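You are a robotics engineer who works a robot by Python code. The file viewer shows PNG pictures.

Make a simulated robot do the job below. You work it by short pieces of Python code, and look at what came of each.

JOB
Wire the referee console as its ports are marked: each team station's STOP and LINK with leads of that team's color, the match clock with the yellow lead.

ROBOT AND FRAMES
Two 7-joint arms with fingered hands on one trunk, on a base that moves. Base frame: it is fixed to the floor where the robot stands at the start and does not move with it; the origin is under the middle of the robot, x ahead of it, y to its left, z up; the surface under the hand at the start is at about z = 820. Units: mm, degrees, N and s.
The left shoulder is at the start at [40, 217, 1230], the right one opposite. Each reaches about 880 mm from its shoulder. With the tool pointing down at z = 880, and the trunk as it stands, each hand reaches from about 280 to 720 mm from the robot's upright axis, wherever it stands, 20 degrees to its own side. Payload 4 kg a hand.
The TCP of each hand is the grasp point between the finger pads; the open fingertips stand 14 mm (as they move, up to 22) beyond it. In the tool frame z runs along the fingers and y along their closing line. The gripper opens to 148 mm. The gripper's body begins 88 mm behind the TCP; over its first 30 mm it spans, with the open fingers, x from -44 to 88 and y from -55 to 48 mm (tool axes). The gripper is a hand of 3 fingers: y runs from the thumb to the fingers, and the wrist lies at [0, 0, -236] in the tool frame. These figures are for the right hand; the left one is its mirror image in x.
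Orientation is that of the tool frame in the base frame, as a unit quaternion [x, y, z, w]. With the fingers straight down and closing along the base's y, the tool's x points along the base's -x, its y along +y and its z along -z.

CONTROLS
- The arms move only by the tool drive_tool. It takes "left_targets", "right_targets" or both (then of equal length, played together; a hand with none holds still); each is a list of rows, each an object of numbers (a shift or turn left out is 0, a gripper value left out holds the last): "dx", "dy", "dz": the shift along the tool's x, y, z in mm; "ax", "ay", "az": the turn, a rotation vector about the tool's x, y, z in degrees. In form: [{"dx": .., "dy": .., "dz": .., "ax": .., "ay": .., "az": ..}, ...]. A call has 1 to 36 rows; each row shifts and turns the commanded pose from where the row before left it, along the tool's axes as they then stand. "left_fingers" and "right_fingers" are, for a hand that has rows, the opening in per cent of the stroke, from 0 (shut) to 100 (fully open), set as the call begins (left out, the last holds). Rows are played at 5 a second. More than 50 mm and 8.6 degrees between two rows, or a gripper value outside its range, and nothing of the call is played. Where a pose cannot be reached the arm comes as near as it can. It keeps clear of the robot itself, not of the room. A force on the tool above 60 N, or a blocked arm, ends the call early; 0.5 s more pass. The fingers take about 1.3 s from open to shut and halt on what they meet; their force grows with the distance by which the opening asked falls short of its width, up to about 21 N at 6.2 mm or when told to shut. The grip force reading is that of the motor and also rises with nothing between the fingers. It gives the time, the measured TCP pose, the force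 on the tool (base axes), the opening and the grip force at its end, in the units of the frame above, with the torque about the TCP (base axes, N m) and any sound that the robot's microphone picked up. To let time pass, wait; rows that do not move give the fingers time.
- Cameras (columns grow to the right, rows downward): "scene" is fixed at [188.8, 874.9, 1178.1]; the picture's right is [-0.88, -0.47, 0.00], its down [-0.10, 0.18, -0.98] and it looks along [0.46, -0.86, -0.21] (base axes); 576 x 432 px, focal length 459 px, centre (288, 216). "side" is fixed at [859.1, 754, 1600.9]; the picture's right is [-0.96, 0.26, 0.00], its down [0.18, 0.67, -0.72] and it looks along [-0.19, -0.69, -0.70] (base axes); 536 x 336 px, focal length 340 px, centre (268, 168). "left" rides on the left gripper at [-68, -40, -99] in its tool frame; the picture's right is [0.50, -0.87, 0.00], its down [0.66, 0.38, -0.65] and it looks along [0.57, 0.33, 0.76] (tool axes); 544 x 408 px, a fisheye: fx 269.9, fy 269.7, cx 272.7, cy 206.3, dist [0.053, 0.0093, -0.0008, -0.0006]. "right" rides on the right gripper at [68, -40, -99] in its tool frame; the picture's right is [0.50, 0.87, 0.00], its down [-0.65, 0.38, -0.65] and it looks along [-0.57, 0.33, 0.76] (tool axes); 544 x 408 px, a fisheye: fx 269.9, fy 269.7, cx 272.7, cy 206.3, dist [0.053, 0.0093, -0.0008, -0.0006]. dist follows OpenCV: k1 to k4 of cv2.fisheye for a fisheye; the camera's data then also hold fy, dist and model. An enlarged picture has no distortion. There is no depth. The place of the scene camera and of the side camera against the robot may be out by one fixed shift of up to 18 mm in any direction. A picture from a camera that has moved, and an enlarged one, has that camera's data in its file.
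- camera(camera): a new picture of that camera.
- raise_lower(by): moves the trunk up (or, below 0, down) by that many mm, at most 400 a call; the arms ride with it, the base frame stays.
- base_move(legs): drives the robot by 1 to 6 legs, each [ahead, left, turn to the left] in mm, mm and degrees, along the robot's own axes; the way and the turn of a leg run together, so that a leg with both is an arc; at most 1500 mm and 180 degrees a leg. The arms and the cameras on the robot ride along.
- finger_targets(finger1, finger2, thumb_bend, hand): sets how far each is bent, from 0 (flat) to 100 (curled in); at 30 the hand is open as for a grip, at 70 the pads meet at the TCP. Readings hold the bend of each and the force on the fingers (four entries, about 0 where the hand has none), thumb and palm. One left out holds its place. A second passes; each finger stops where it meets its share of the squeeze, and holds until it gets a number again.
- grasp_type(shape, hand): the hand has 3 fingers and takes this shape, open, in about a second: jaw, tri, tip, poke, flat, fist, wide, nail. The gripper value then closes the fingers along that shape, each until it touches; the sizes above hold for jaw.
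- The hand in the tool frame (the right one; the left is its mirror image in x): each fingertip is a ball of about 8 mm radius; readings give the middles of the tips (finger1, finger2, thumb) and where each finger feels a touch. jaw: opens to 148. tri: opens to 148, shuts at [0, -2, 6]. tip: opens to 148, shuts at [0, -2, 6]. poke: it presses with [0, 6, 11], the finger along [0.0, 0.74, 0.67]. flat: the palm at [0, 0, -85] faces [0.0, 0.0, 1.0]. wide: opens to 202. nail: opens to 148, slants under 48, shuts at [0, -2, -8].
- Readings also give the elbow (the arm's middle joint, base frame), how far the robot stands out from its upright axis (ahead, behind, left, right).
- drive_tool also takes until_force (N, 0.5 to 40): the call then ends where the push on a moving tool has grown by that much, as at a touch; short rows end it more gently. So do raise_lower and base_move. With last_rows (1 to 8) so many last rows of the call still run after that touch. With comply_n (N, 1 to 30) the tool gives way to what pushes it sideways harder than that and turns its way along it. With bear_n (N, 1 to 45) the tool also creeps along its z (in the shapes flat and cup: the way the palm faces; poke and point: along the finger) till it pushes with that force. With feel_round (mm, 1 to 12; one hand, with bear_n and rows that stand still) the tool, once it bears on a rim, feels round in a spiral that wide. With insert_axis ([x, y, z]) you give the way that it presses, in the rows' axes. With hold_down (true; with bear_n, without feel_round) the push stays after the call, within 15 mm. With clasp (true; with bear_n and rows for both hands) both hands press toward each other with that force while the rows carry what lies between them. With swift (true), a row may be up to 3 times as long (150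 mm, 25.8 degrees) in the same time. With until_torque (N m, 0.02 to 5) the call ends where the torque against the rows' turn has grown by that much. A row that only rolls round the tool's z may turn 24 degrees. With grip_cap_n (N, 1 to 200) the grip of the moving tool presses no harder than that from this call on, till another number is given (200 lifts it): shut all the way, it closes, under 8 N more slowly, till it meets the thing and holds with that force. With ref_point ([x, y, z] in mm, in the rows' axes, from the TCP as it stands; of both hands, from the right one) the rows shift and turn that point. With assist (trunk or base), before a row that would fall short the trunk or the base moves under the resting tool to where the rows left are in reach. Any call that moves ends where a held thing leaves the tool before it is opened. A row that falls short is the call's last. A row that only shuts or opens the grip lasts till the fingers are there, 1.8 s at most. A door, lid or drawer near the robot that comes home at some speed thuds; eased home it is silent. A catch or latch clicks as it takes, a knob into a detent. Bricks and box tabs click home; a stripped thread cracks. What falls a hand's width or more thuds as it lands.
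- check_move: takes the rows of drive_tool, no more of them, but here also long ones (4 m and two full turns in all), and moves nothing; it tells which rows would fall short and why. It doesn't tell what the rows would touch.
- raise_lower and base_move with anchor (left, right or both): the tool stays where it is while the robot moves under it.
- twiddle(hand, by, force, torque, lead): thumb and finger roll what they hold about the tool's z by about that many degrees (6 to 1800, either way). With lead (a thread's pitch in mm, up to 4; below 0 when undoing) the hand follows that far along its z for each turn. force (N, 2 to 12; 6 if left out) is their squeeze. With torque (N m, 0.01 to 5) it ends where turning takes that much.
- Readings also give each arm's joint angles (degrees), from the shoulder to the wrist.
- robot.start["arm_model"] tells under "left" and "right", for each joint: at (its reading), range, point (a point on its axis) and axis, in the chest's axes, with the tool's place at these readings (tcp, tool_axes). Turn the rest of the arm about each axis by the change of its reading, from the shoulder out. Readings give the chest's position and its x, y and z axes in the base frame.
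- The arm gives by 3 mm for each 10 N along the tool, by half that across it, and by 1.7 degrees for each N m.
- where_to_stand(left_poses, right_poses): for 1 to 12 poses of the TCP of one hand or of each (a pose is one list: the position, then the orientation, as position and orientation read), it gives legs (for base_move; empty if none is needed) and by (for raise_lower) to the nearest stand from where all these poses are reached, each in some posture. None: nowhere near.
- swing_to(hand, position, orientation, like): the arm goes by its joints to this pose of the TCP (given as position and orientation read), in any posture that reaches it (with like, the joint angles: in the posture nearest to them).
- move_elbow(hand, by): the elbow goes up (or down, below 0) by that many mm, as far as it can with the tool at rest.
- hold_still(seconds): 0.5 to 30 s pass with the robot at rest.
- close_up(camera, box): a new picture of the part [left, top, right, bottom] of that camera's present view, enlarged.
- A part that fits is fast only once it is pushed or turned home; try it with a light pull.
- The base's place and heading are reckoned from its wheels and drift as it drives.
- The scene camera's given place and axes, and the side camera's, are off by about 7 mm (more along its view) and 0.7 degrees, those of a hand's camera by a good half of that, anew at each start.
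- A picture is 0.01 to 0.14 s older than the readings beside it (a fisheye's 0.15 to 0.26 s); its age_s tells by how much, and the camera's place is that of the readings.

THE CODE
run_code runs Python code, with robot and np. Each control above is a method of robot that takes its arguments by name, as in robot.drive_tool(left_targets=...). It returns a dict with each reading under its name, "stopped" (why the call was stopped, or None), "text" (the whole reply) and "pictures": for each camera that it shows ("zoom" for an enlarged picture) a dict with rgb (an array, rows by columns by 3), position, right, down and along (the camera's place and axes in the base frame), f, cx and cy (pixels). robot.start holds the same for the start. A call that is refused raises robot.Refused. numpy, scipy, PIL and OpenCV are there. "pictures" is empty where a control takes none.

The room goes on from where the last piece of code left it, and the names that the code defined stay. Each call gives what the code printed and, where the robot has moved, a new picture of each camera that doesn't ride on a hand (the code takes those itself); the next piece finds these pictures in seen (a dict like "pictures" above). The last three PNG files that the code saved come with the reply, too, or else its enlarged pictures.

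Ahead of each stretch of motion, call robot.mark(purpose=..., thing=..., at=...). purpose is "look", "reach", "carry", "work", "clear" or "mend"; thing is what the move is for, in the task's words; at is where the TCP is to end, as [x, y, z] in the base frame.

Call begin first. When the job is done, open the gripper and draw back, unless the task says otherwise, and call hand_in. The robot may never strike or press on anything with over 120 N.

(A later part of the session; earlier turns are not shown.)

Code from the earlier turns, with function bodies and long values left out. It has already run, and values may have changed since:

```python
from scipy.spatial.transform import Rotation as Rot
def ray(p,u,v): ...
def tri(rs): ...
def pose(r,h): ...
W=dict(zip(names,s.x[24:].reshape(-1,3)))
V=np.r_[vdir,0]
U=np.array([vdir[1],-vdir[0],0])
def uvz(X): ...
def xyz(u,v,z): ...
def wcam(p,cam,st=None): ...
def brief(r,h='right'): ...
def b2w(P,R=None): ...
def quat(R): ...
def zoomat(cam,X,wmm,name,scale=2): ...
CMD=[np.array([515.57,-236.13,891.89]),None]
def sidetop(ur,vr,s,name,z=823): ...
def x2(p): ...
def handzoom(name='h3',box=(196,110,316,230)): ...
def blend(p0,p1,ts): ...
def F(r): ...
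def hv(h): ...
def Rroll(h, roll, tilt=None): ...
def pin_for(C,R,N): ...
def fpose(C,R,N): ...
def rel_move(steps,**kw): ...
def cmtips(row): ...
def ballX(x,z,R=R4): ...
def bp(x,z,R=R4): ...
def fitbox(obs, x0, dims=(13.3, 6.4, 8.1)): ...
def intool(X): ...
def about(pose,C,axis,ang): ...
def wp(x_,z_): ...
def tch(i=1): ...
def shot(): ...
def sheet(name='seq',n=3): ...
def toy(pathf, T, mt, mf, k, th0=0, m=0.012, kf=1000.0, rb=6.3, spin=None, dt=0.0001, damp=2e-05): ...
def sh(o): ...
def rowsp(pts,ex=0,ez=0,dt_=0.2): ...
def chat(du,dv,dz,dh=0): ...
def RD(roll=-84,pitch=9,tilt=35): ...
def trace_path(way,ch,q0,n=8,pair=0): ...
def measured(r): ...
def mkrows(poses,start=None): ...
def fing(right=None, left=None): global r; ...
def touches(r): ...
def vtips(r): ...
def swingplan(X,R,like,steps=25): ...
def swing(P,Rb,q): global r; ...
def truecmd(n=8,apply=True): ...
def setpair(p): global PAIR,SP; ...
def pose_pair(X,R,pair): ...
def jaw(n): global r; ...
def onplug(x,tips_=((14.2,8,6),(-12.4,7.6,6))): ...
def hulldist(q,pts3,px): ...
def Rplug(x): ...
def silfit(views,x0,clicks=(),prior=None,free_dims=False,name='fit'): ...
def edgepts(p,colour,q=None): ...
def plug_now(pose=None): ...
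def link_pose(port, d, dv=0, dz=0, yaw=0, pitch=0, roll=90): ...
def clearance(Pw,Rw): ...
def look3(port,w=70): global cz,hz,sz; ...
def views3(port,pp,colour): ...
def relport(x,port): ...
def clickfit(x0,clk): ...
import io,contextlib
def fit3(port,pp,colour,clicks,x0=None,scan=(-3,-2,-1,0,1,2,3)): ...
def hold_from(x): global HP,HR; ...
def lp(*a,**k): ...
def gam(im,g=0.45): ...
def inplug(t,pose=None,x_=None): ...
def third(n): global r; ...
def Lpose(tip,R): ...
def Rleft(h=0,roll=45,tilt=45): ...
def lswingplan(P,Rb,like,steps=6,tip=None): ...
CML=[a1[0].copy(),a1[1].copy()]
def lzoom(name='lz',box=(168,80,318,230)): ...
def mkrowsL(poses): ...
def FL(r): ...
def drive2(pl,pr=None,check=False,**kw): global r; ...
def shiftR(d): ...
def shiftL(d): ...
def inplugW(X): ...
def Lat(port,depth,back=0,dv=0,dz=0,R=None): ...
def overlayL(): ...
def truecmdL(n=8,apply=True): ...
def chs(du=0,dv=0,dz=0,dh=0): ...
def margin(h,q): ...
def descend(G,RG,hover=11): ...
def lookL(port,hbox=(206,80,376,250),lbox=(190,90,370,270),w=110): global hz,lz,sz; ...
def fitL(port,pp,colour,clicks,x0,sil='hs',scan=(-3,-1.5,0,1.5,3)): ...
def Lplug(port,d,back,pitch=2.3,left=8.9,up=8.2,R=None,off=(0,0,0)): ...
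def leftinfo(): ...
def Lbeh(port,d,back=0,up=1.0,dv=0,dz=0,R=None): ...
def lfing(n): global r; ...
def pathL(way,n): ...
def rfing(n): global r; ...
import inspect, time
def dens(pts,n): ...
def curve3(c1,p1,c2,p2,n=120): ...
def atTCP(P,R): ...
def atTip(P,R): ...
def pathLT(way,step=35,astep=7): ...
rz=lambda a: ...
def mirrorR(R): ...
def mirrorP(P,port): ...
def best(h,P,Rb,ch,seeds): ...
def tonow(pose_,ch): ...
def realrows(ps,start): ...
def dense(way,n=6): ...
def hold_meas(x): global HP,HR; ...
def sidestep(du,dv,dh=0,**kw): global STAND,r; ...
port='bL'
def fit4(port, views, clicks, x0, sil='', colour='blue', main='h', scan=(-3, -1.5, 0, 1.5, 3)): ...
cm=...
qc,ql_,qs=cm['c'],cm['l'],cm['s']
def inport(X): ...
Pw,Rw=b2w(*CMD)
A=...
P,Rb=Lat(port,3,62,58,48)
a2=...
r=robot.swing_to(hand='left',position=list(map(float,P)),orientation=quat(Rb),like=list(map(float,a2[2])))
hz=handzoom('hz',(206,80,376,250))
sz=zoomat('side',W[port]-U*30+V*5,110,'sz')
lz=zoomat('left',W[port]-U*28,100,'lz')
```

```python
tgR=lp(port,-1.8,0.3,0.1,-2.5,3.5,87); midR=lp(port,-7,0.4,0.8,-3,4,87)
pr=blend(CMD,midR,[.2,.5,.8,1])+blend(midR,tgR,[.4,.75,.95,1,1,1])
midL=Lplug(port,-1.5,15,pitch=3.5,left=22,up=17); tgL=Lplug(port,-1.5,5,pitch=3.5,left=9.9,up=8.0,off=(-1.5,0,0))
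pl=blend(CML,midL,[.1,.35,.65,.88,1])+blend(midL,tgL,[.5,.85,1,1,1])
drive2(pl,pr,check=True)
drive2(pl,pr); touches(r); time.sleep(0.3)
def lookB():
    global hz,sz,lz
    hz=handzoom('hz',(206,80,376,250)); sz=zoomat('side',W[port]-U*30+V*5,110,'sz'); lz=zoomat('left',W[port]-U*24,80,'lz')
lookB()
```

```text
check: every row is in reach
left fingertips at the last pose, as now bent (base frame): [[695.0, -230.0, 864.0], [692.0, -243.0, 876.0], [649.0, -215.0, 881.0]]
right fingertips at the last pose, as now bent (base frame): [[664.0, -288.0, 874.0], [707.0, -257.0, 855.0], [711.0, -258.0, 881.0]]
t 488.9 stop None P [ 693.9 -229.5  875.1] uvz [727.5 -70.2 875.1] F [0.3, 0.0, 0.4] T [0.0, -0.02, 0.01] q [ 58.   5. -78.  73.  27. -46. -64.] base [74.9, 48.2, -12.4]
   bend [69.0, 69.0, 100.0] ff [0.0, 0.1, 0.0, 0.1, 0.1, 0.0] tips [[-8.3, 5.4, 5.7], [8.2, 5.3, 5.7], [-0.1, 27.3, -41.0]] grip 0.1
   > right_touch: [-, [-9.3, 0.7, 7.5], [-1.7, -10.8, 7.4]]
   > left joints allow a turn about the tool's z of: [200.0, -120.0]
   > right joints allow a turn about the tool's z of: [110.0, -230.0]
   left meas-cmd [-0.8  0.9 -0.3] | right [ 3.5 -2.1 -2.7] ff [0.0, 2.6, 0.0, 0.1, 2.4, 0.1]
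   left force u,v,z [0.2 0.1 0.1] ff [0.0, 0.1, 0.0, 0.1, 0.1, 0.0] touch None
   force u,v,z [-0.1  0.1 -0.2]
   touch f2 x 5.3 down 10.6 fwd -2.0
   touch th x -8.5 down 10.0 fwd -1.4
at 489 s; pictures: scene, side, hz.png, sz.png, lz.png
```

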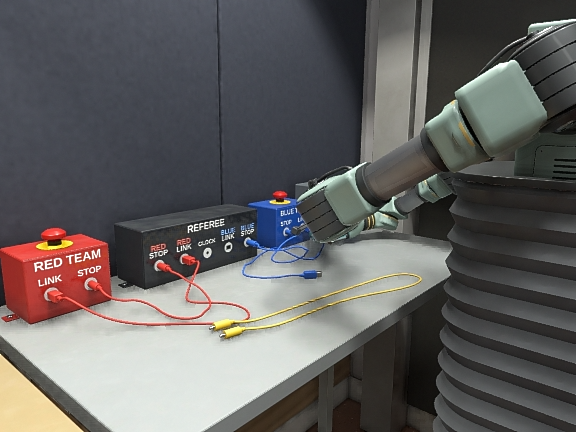

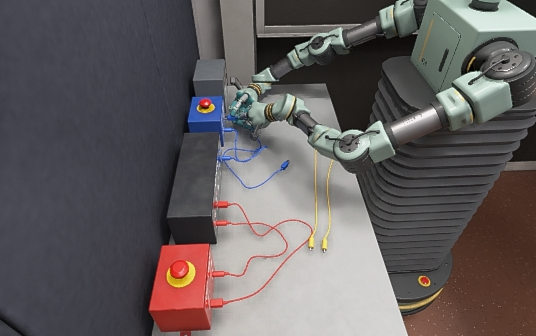

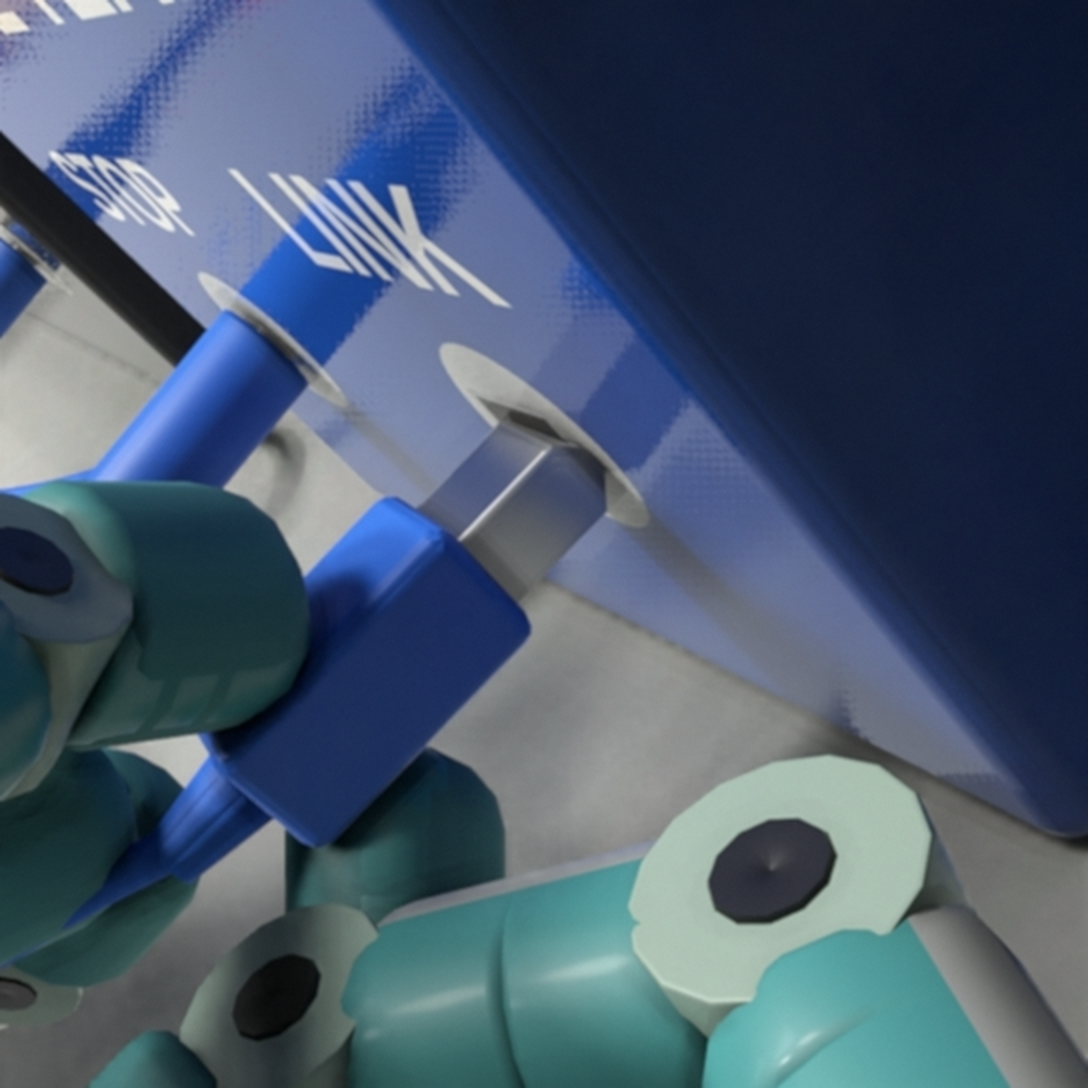

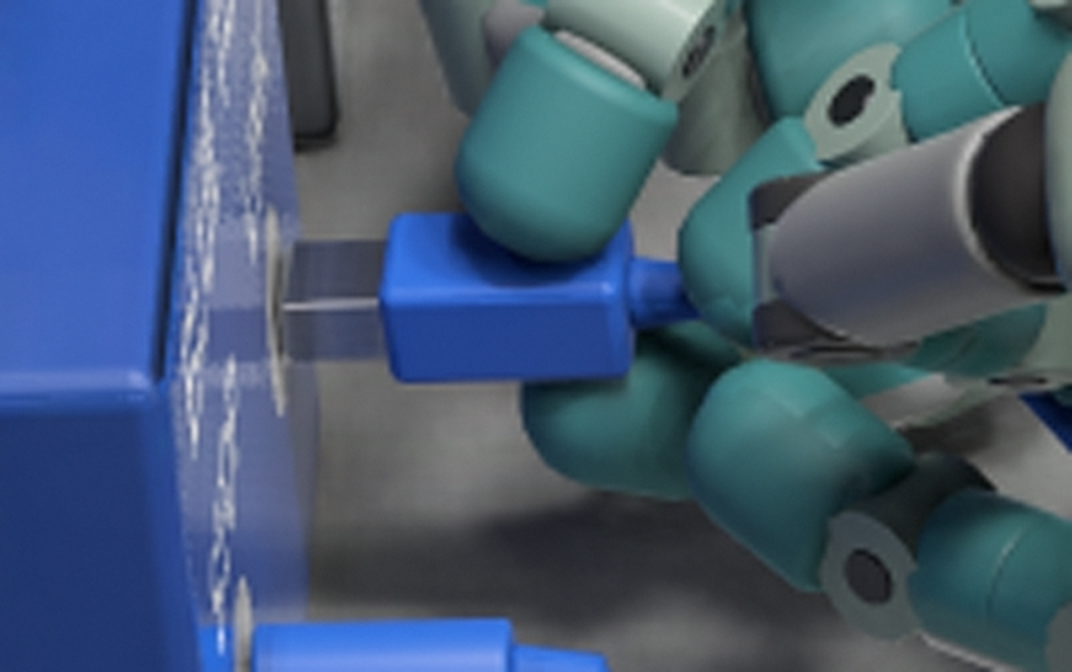

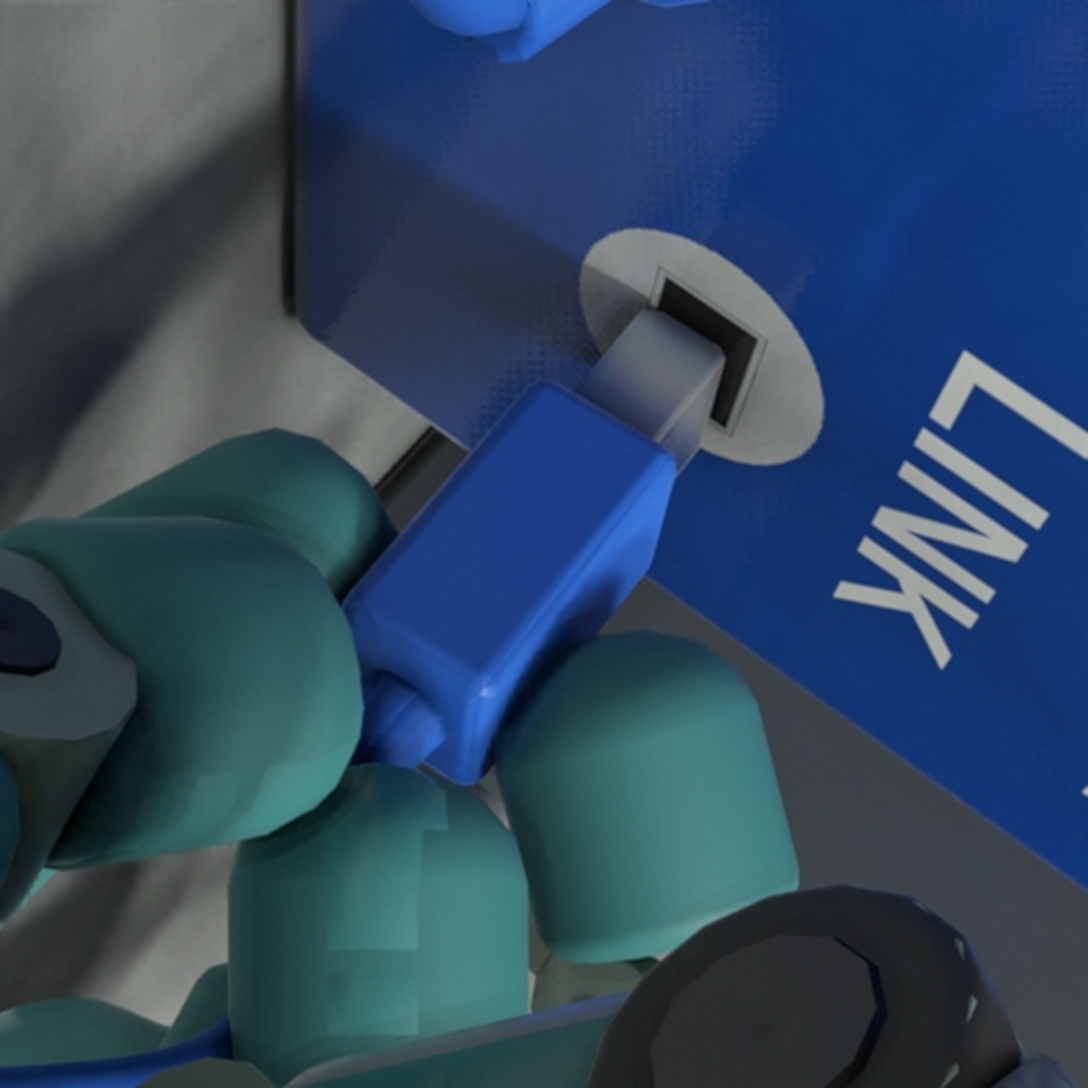

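```python
cl=[('h',(24.6,4,6),(547,447)),('h',(24.6,4,-6),(499,425)),('h',(24.6,-4,6),(607,511)),('h',(14,4,6),(461,534)),('h',(14,-4,6),(523,596)),('h',(-23,0,0),(172,858)),
 ('s',(24.6,4,6),(297,242)),('s',(24.6,4,-6),(287,305)),('s',(24.6,-4,-6),(294,362)),('s',(14,4,-6),(380,302)),
 ('l',(24.6,4,-6),(723,360)),('l',(24.6,-4,-6),(641,311)),('l',(14,4,-6),(655,441)),('l',(14,-4,-6),(578,391))]
x,cm=fit4(port,{'h':(hz,'right',(540,436)),'s':(sz,'side',(277,311)),'l':(lz,'left',(696,351))},cl,plug_now(CMD),sil='hsl')
print('by hold',plug_now(CMD)); hold_from(x); print(clearance(*b2w(*CMD)))
Pl,Rl=b2w(*pose(r,'left')); offL=cm['l']['position']-wcam(lz,'left')['position']; t=np.array(r['left_fingertips'][1])
print('left ball: meas',inplugW(Pl+Rl@t).round(1),'anchored',inplugW(Pl+Rl@t+offL).round(1),'cmd',inplugW(b2w(*CML)[0]+b2w(*CML)[1]@t).round(1))
```

```text
right port residual [-1.   0.9  1.3]
   side port residual [ 0.3  0.5 -0.6]
   left port residual [-0.1 -0.5  1.8]
[(-3, 5.3), (-1.5, 4.1), (0, 3.6), (1.5, 3.6), (3, 4.4)]
clicks only clickfit [759.6 -98.1 865.1  -3.8   2.5  87.2] 0.95
   tip - port uvz [ 0.1 -3.1 -0.8]
centre [759.5 -98.1 864.9] head -4.3 pitch 2.2 roll 84.4 sd [0.  0.  0.  0.3 0.2 0.4] n [99, 100, 70] rms 0.82 
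   tip - port uvz [ 0.  -3.2 -0.8]
   misses [0.3, 0.5, 0.2, 0.5, 0.7, 0.1, 0.4, 0.5, 0.1, 0.6, 0.3, 0.4, 0.4, 1.2]
by hold [757.6 -95.3 866.5  -2.5   3.5  87. ]
   plug in hand: x -1.0 down -0.6 fwd 11.4 ypr [  9.4 -10.4  -6.8]
{'PIP': 5.2, 'DIP': 15.0, 'MCP': 14.2, 'palm': 7.7, 'wrist': 12.0}
left ball: meas [-32.   10.    9.2] anchored [-32.1   9.6  10.9] cmd [-31.1   9.2   9.5]
at 489 s; pictures: none, as the robot has not moved
```

```python
truecmd(apply=False)
Rr_=[(-0.7,1.0,0.3),(-0.8,2.3,0.7),(-0.6,3.1,0.9),(-0.5,3.1,0.9),(-0.5,3.1,0.9)]
L=[(0.3,1,0),(1.5,2.2,-0.4),(3,2.9,-0.9),(3.5,2.9,-1.0),(3.5,2.9,-1.0)]
drive2([shiftL(xyz(*d)) for d in L],[shiftR(xyz(*d)) for d in Rr_]); touches(r); time.sleep(0.3); lookB()
```

```text
true cmd - CMD [-0.1  0.1  0.2] sd 0.24
t 490.6 stop None P [ 699.8 -229.   875.6] uvz [733.1 -68.4 875.6] F [-0.5, -0.6, 0.0] T [-0.03, 0.03, 0.02] q [ 58.   5. -78.  72.  28. -45. -64.] base [74.9, 48.2, -12.4]
   bend [69.0, 69.0, 100.0] ff [0.0, 0.0, 0.0, 0.0, 0.0, 0.1] tips [[-8.3, 5.4, 5.7], [8.2, 5.3, 5.7], [-0.1, 27.3, -41.0]] grip 0.1
   > right_touch: [-, [-10.4, 0.6, 7.5], [-1.9, -11.3, 6.8]]
   > left joints allow a turn about the tool's z of: [200.0, -120.0]
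   > right joints allow a turn about the tool's z of: [120.0, -230.0]
   left meas-cmd [ 1.4 -0.2  1.2] | right [ 2.2 -0.8 -1. ] ff [0.0, 2.6, 0.0, 0.0, 2.4, 0.0]
   left force u,v,z [-0.4 -0.7  0. ] ff [0.0, 0.0, 0.0, 0.0, 0.0, 0.1] touch None
   force u,v,z [0.5 0.2 0.7]
   touch f2 x 5.7 down 11.1 fwd -2.8
   touch th x -8.8 down 9.8 fwd -2.1
at 491 s; pictures: scene, side, hz.png, sz.png, lz.png
```

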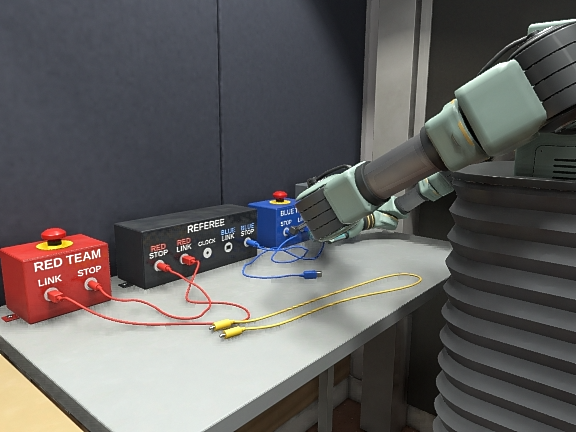

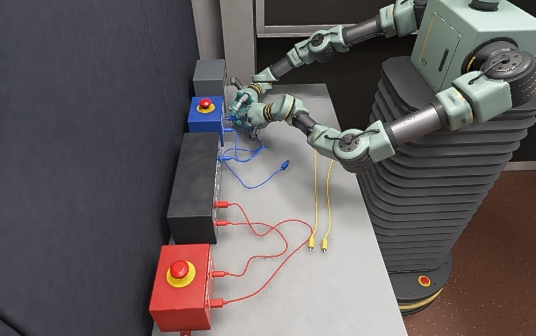

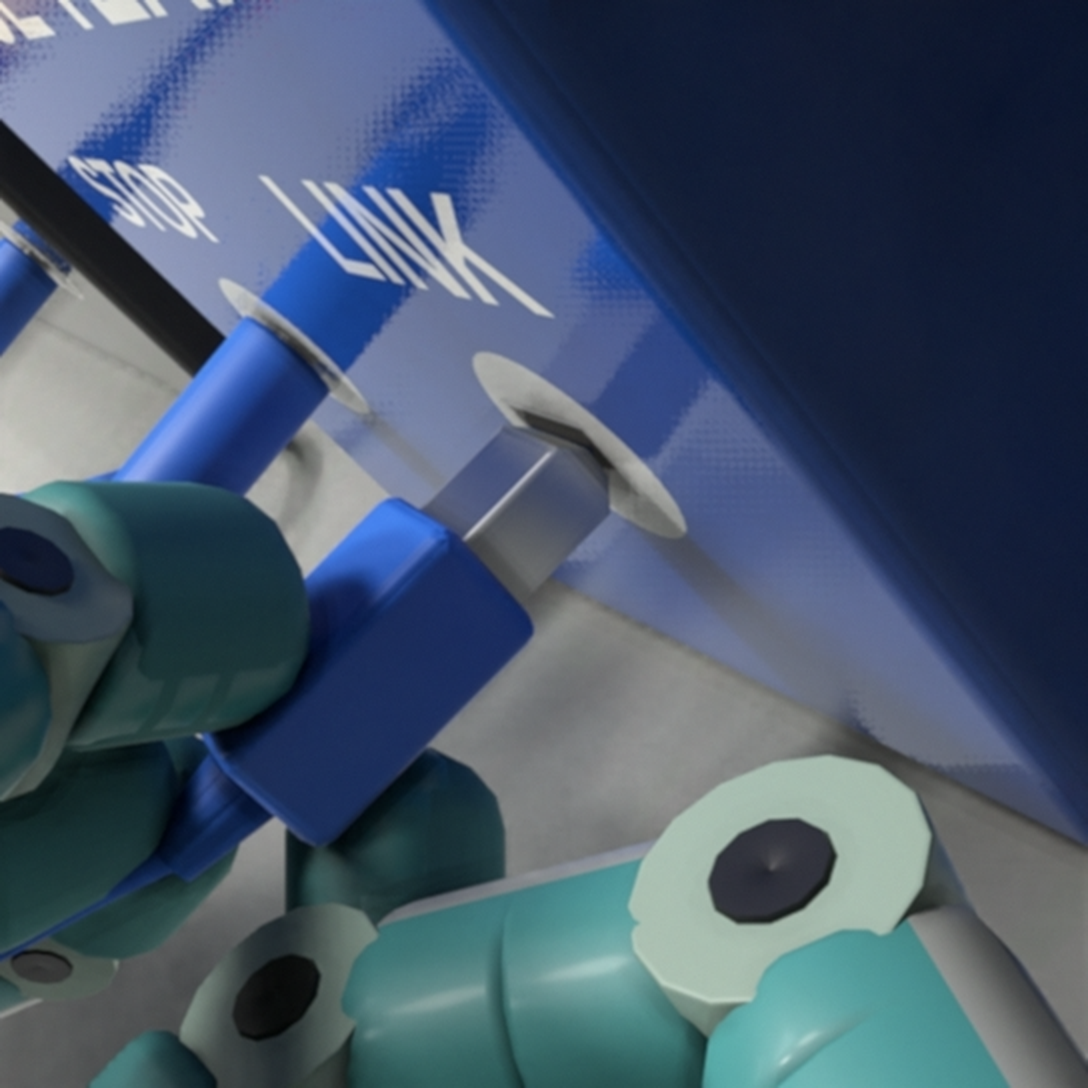

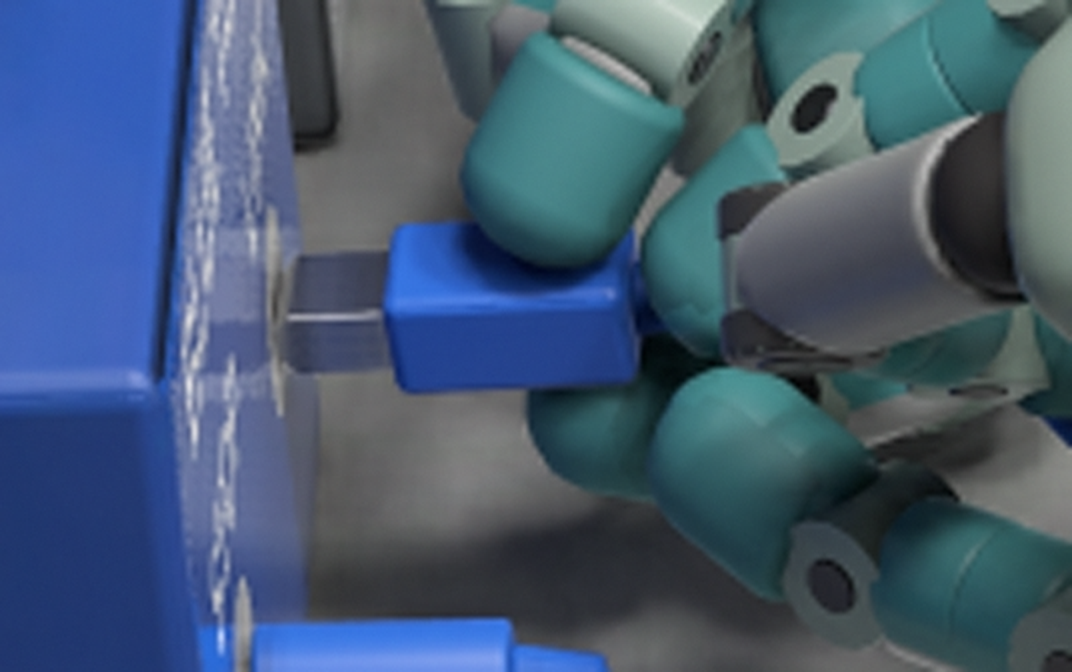

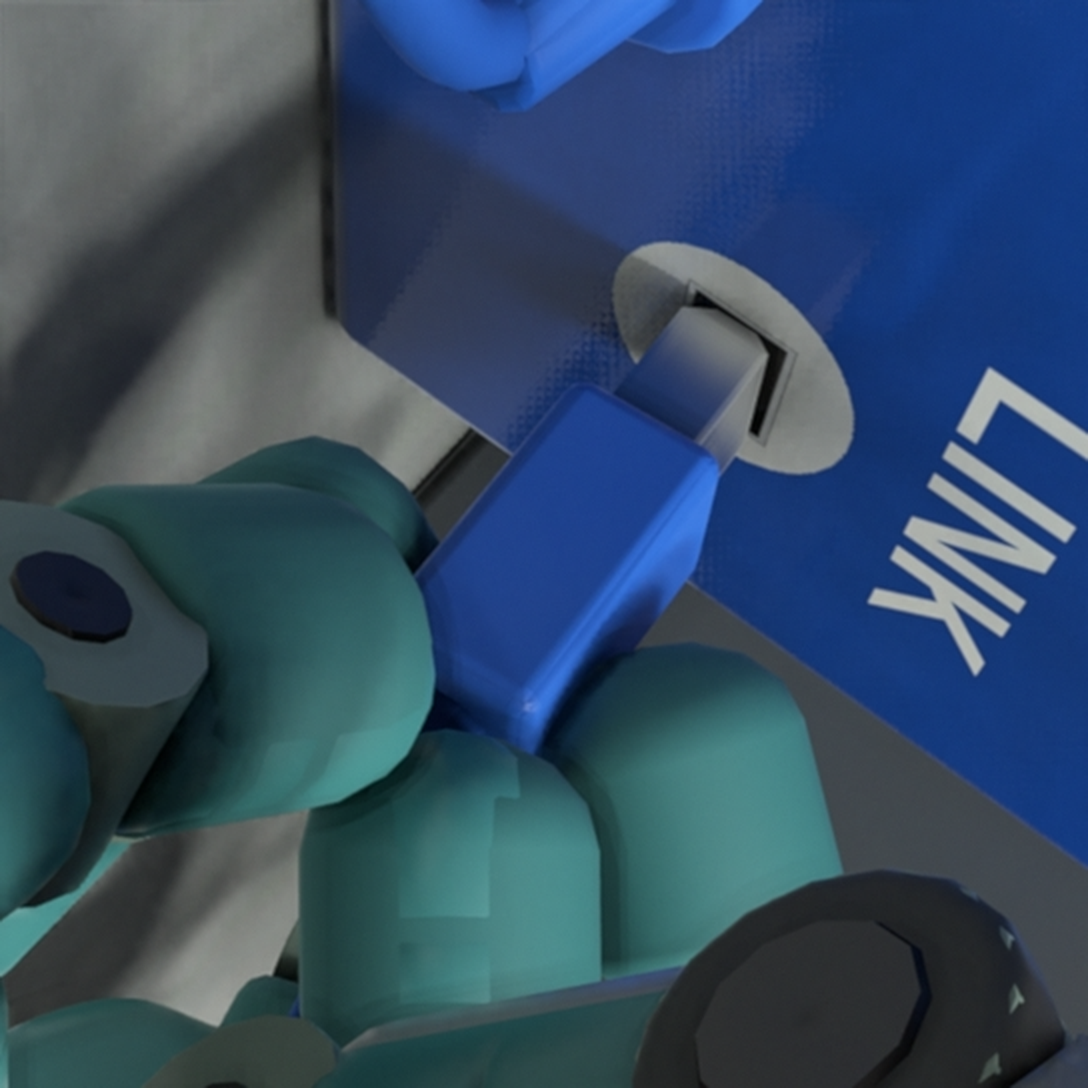

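```python
cl=[('h',(24.6,4,6),(553,449)),('h',(24.6,4,-6),(505,427)),('h',(24.6,-4,6),(610,511)),('h',(14,4,6),(465,537)),('h',(14,-4,6),(526,598)),('h',(-23,0,0),(170,858)),
 ('s',(24.6,4,6),(300,254)),('s',(24.6,4,-6),(292,316)),('s',(24.6,-4,-6),(298,372)),('s',(14,4,-6),(384,314)),
 ('l',(24.6,4,-6),(767,353)),('l',(24.6,-4,-6),(683,306)),('l',(14,4,-6),(698,440)),('l',(14,-4,-6),(616,391))]
x,cm=fit4(port,{'h':(hz,'right',(575,447)),'s':(sz,'side',(277,311)),'l':(lz,'left',(728,362))},cl,plug_now(CMD),sil='hsl')
print('by hold',plug_now(CMD)); hold_from(x); print(clearance(*b2w(*CMD)))
def leftball():
    Pl,Rl=b2w(*pose(r,'left')); offL=cm['l']['position']-wcam(lz,'left')['position']; t=np.array(r['left_fingertips'][1])
    print('left ball: meas',inplugW(Pl+Rl@t).round(1),'anchored',inplugW(Pl+Rl@t+offL).round(1),'cmd',inplugW(b2w(*CML)[0]+b2w(*CML)[1]@t).round(1))
leftball()
```

```text
right port residual [-0.1 -0.2 -0.5]
   side port residual [ 0.3  0.5 -0.6]
   left port residual [-0.3 -0.1 -0.5]
[(-3, 5.7), (-1.5, 4.2), (0, 3.6), (1.5, 3.8), (3, 4.5)]
clicks only clickfit [758.9 -94.5 866.1  -4.    3.   86.7] 0.96
   tip - port uvz [-0.5  0.4  0. ]
centre [758.8 -94.7 866.2] head -3.6 pitch 3.0 roll 84.7 sd [0.  0.  0.  0.3 0.2 0.3] n [101, 104, 45] rms 0.82 
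   tip - port uvz [-0.7  0.5  0.1]
   misses [0.3, 0.6, 0.2, 0.3, 0.6, 0.5, 0.4, 0.6, 0.3, 0.4, 0.2, 0.4, 0.6, 1.0]
by hold [759.  -95.  865.8  -4.3   2.2  84.4]
   plug in hand: x -1.3 down -0.3 fwd 11.1 ypr [ 8.6 -9.8 -6.3]
{'PIP': 6.1, 'DIP': 15.9, 'MCP': 15.1, 'palm': 8.6, 'wrist': 12.9}
left ball: meas [-25.5   9.2   8.3] anchored [-25.8   9.1   7.8] cmd [-26.8   9.3   7.1]
at 491 s; pictures: none, as the robot has not moved
```

```python
robot.mark(purpose='work',thing='blue LINK plug into the blue station LINK port',at=list(map(float,shiftR(U*12)[0])))
Rr_=[(0.6,-0.3,0),(1.5,-0.4,0),(2.4,-0.5,-0.1),(3.1,-1.0,-0.2),(3.4,-1.8,-0.3),(3.5,-2.2,-0.4),(3.5,-2.2,-0.4),(3.5,-2.2,-0.4)]
L=[(0.6,0,0),(1.8,-0.3,0),(3.2,-0.6,-0.2),(4.6,-1.2,-0.4),(5.8,-2.2,-0.7),(6.6,-2.8,-0.9),(6.6,-2.8,-0.9),(6.6,-2.8,-0.9)]
drive2([shiftL(xyz(*d)) for d in L],[shiftR(xyz(*d)) for d in Rr_]); touches(r); time.sleep(0.3); lookB()
```

```text
t 492.9 stop None P [ 702.5 -233.7  875.4] uvz [736.8 -72.4 875.4] F [-5.0, 2.1, 2.3] T [-0.06, -0.03, -0.05] q [ 59.   4. -78.  70.  28. -43. -65.] base [74.9, 48.2, -12.4]
   bend [69.0, 68.0, 100.0] ff [0.0, 5.4, 0.0, 0.1, 0.0, 0.0] tips [[-8.3, 5.4, 5.7], [8.3, 5.5, 6.8], [-0.1, 27.3, -41.0]] grip 3.2
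   > left_touch: [-, [9.8, 2.7, 15.6], -]
   > right_touch: [-, [-9.2, 2.0, 7.1], [-1.3, -10.0, 7.4]]
   > left joints allow a turn about the tool's z of: [200.0, -120.0]
   > right joints allow a turn about the tool's z of: [110.0, -230.0]
   left meas-cmd [-1.5 -1.4  1.9] | right [ 2.3 -2.1 -1. ] ff [0.0, 3.3, 0.1, 0.1, 1.4, 0.0]
   left force u,v,z [-3.1  0.9  1.8] ff [0.0, 5.4, 0.0, 0.1, 0.0, 0.0] touch [None, [9.8, 2.7, 15.6], None]
   force u,v,z [ 0.1  0.4 -1. ]
   touch f2 x 6.3 down 9.8 fwd -1.6
   touch th x -8.0 down 9.6 fwd -0.8
at 493 s; pictures: scene, side, hz.png, sz.png, lz.png
```

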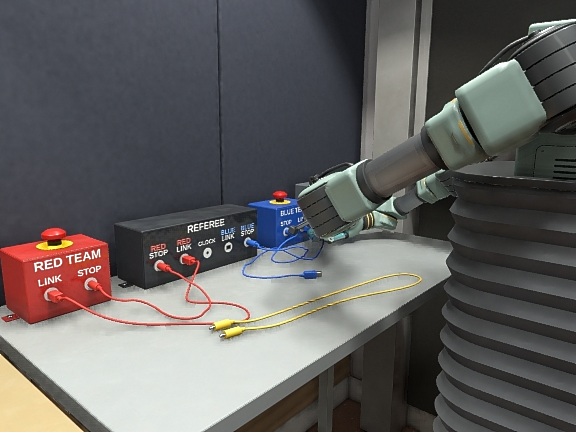

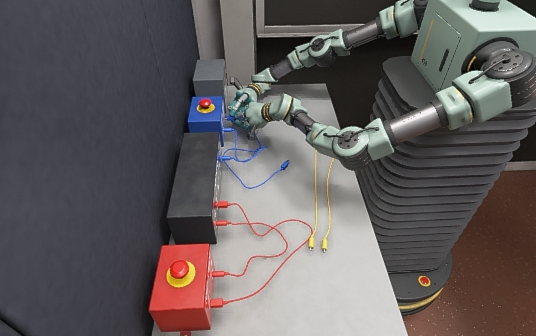

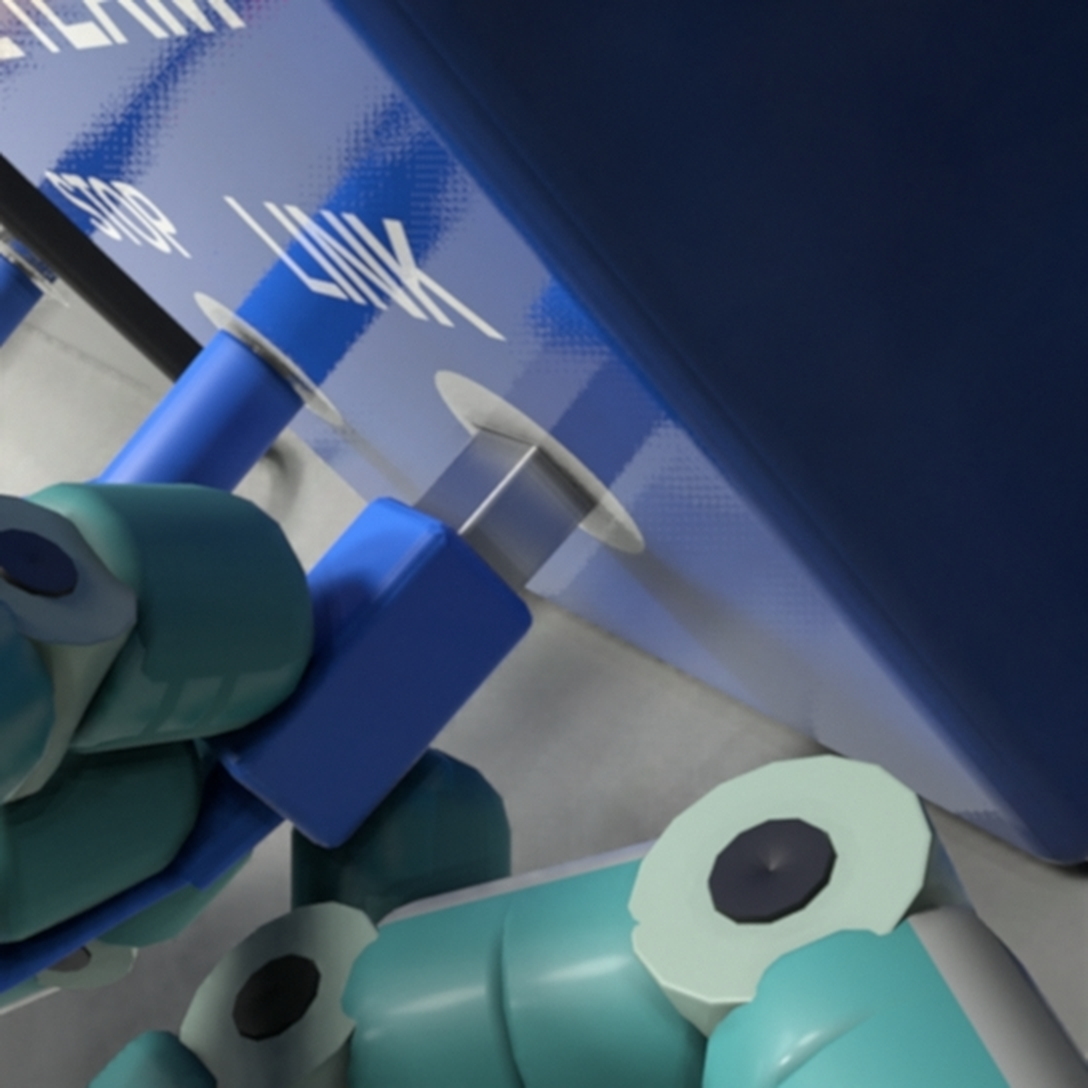

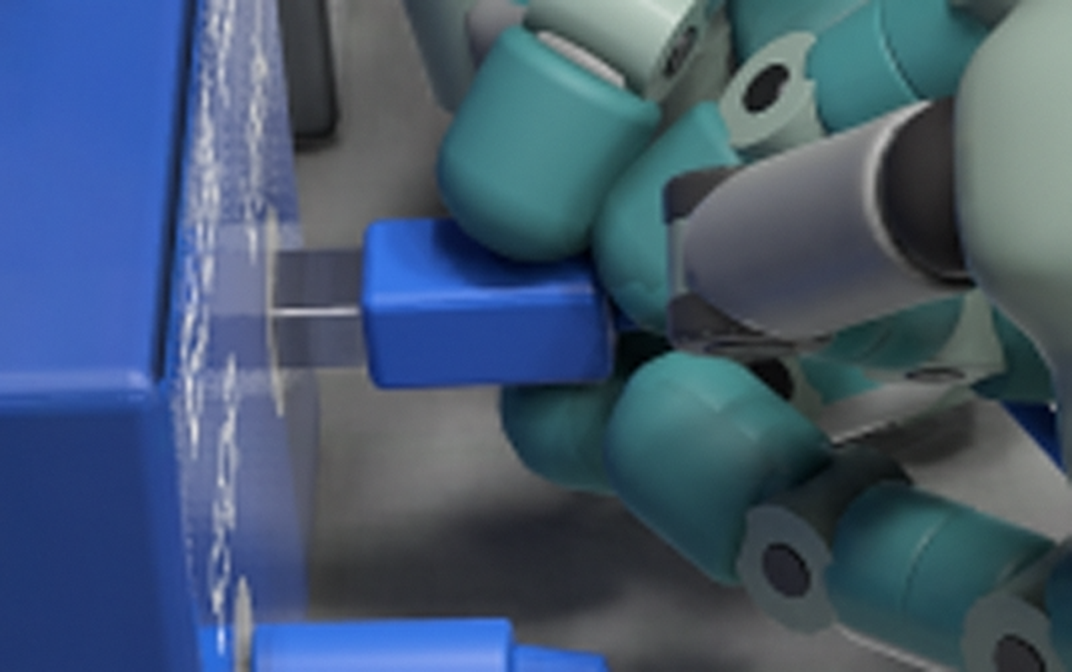

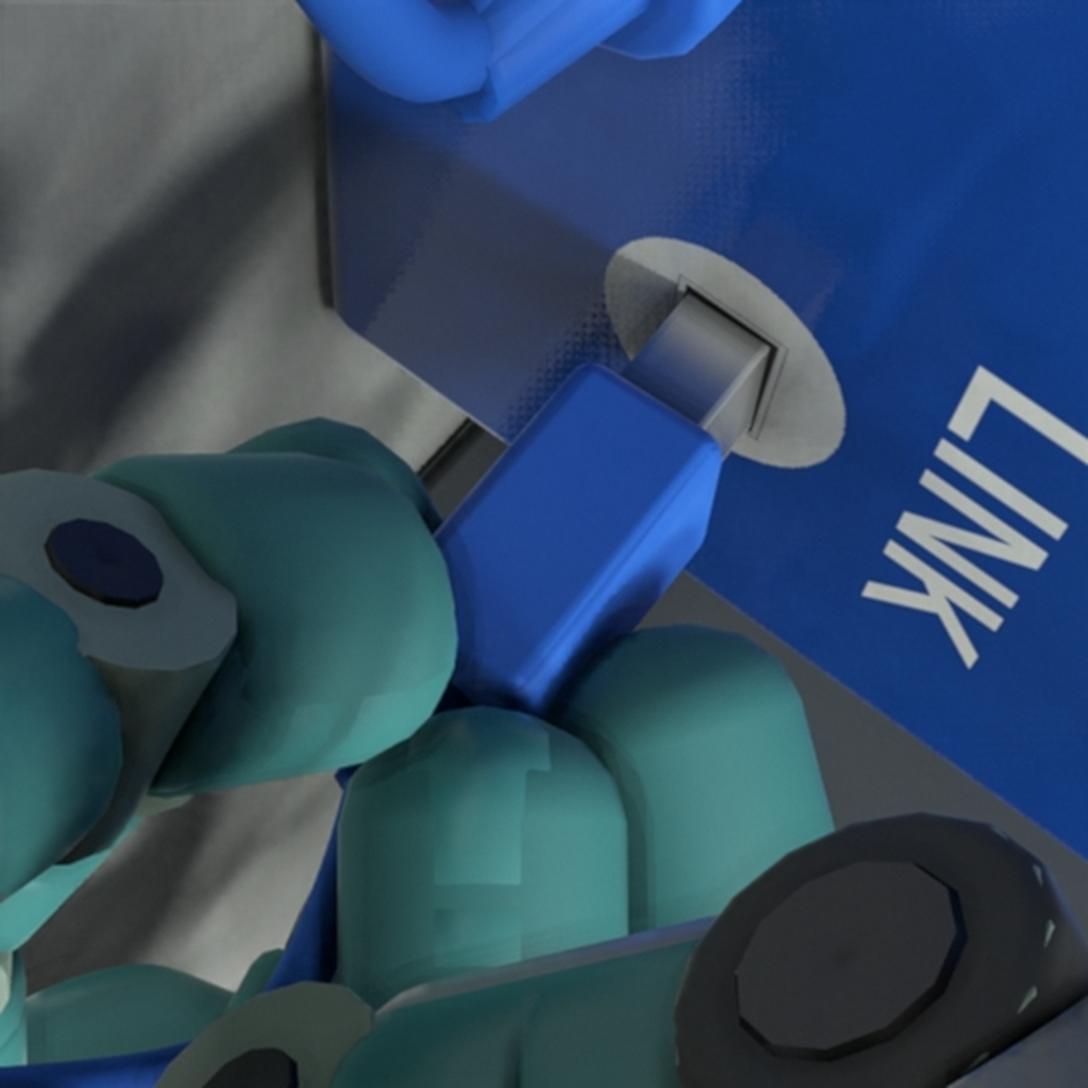

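```python
cl=[('h',(14,4,6),(460,532)),('h',(14,-4,6),(523,588)),('h',(-23,0,0),(187,870)),
 ('s',(14,4,-6),(361,311)),('l',(14,4,-6),(700,424)),('l',(14,-4,-6),(622,372))]
x,cm=fit4(port,{'h':(hz,'right',(535,464)),'s':(sz,'side',(277,311)),'l':(lz,'left',(718,356))},cl,plug_now(CMD),sil='hsl',scan=(0,))
print('by hold',plug_now(CMD)); leftball()
Pl,Rl=b2w(*pose(r,'left')); print('touch',inplugW(Pl+Rl@np.array(r['left_touch'][1])).round(1))
```

```text
right port residual [-0.9  0.3  0.1]
   side port residual [ 0.3  0.5 -0.6]
   left port residual [0.2 0.  0.4]
[(0, 2.1)]
clicks only clickfit [762.  -96.6 865.3   0.8   0.5  89.1] 0.79
   tip - port uvz [2.6 0.5 0.3]
centre [761.8 -96.9 865.3] head -0.1 pitch 0.3 roll 84.2 sd [0.  0.  0.  0.3 0.2 0.4] n [104, 100, 32] rms 0.76 
   tip - port uvz [ 2.4 -0.1  0.5]
   misses [0.5, 0.6, 0.7, 0.2, 0.4, 0.9]
by hold [762.3 -96.9 865.8  -3.6   3.   84.7]
left ball: meas [-23.2   8.2   9.7] anchored [-23.    8.2  10.1] cmd [-21.6   9.6   7.8]
touch [-15.    4.1   7.8]
at 493 s; pictures: none, as the robot has not moved
```

```python
L=[(0.8,0.2,-0.2),(2.0,0.3,-0.5),(3.4,0.4,-0.8),(4.8,0.4,-1.1),(6,0.4,-1.3),(6.6,0.4,-1.4),(6.6,0.4,-1.4),(6.6,0.4,-1.4)]
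Rr_=[(0.2,0,0),(0.8,0,0),(1.7,0,-0.1),(2.7,0,-0.2),(3.6,0,-0.3),(4.2,0,-0.3),(4.2,0,-0.3),(4.2,0,-0.3)]
drive2([shiftL(xyz(*d)) for d in L],[shiftR(xyz(*d)) for d in Rr_]); touches(r); time.sleep(0.3); lookB()
```

```text
t 494.3 stop None P [ 706.2 -235.7  875.4] uvz [740.9 -73.5 875.4] F [-9.2, 2.8, 4.2] T [-0.09, 0.04, -0.12] q [ 59.   4. -79.  68.  28. -42. -66.] base [74.9, 48.3, -12.4]
   bend [69.0, 70.0, 100.0] ff [0.0, 10.4, 0.0, 0.0, 0.1, 0.0] tips [[-9.6, 5.2, 5.3], [6.1, 1.7, 6.0], [0.0, 28.4, -39.8]] grip 5.1
   > left_touch: [-, [6.2, 1.1, 14.7], -]
   > right_touch: [-, [-10.7, 3.9, 6.9], [-1.9, -7.9, 7.0]]
   > right hand out of reach, approached as far as the arm can: row 4 (row 4: the arm is stretched; short by 3.0 mm and 0.0 degrees)
   > left joints allow a turn about the tool's z of: [200.0, -120.0]
   > right joints allow a turn about the tool's z of: [110.0, -230.0]
   left meas-cmd [-4.1 -2.9  3.3] | right [-1.5 -1.7 -0.4] ff [0.0, 3.8, 0.0, 0.1, 0.7, 0.1]
   left force u,v,z [-9.6  0.7  4.2] ff [0.0, 10.4, 0.0, 0.0, 0.1, 0.0] touch [None, [6.2, 1.1, 14.7], None]
   force u,v,z [ 1.5  1.5 -3.6]
   touch f2 x 8.7 down 9.8 fwd -2.0
   touch th x -5.9 down 8.9 fwd -0.6
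at 494 s; pictures: scene, side, hz.png, sz.png, lz.png
```

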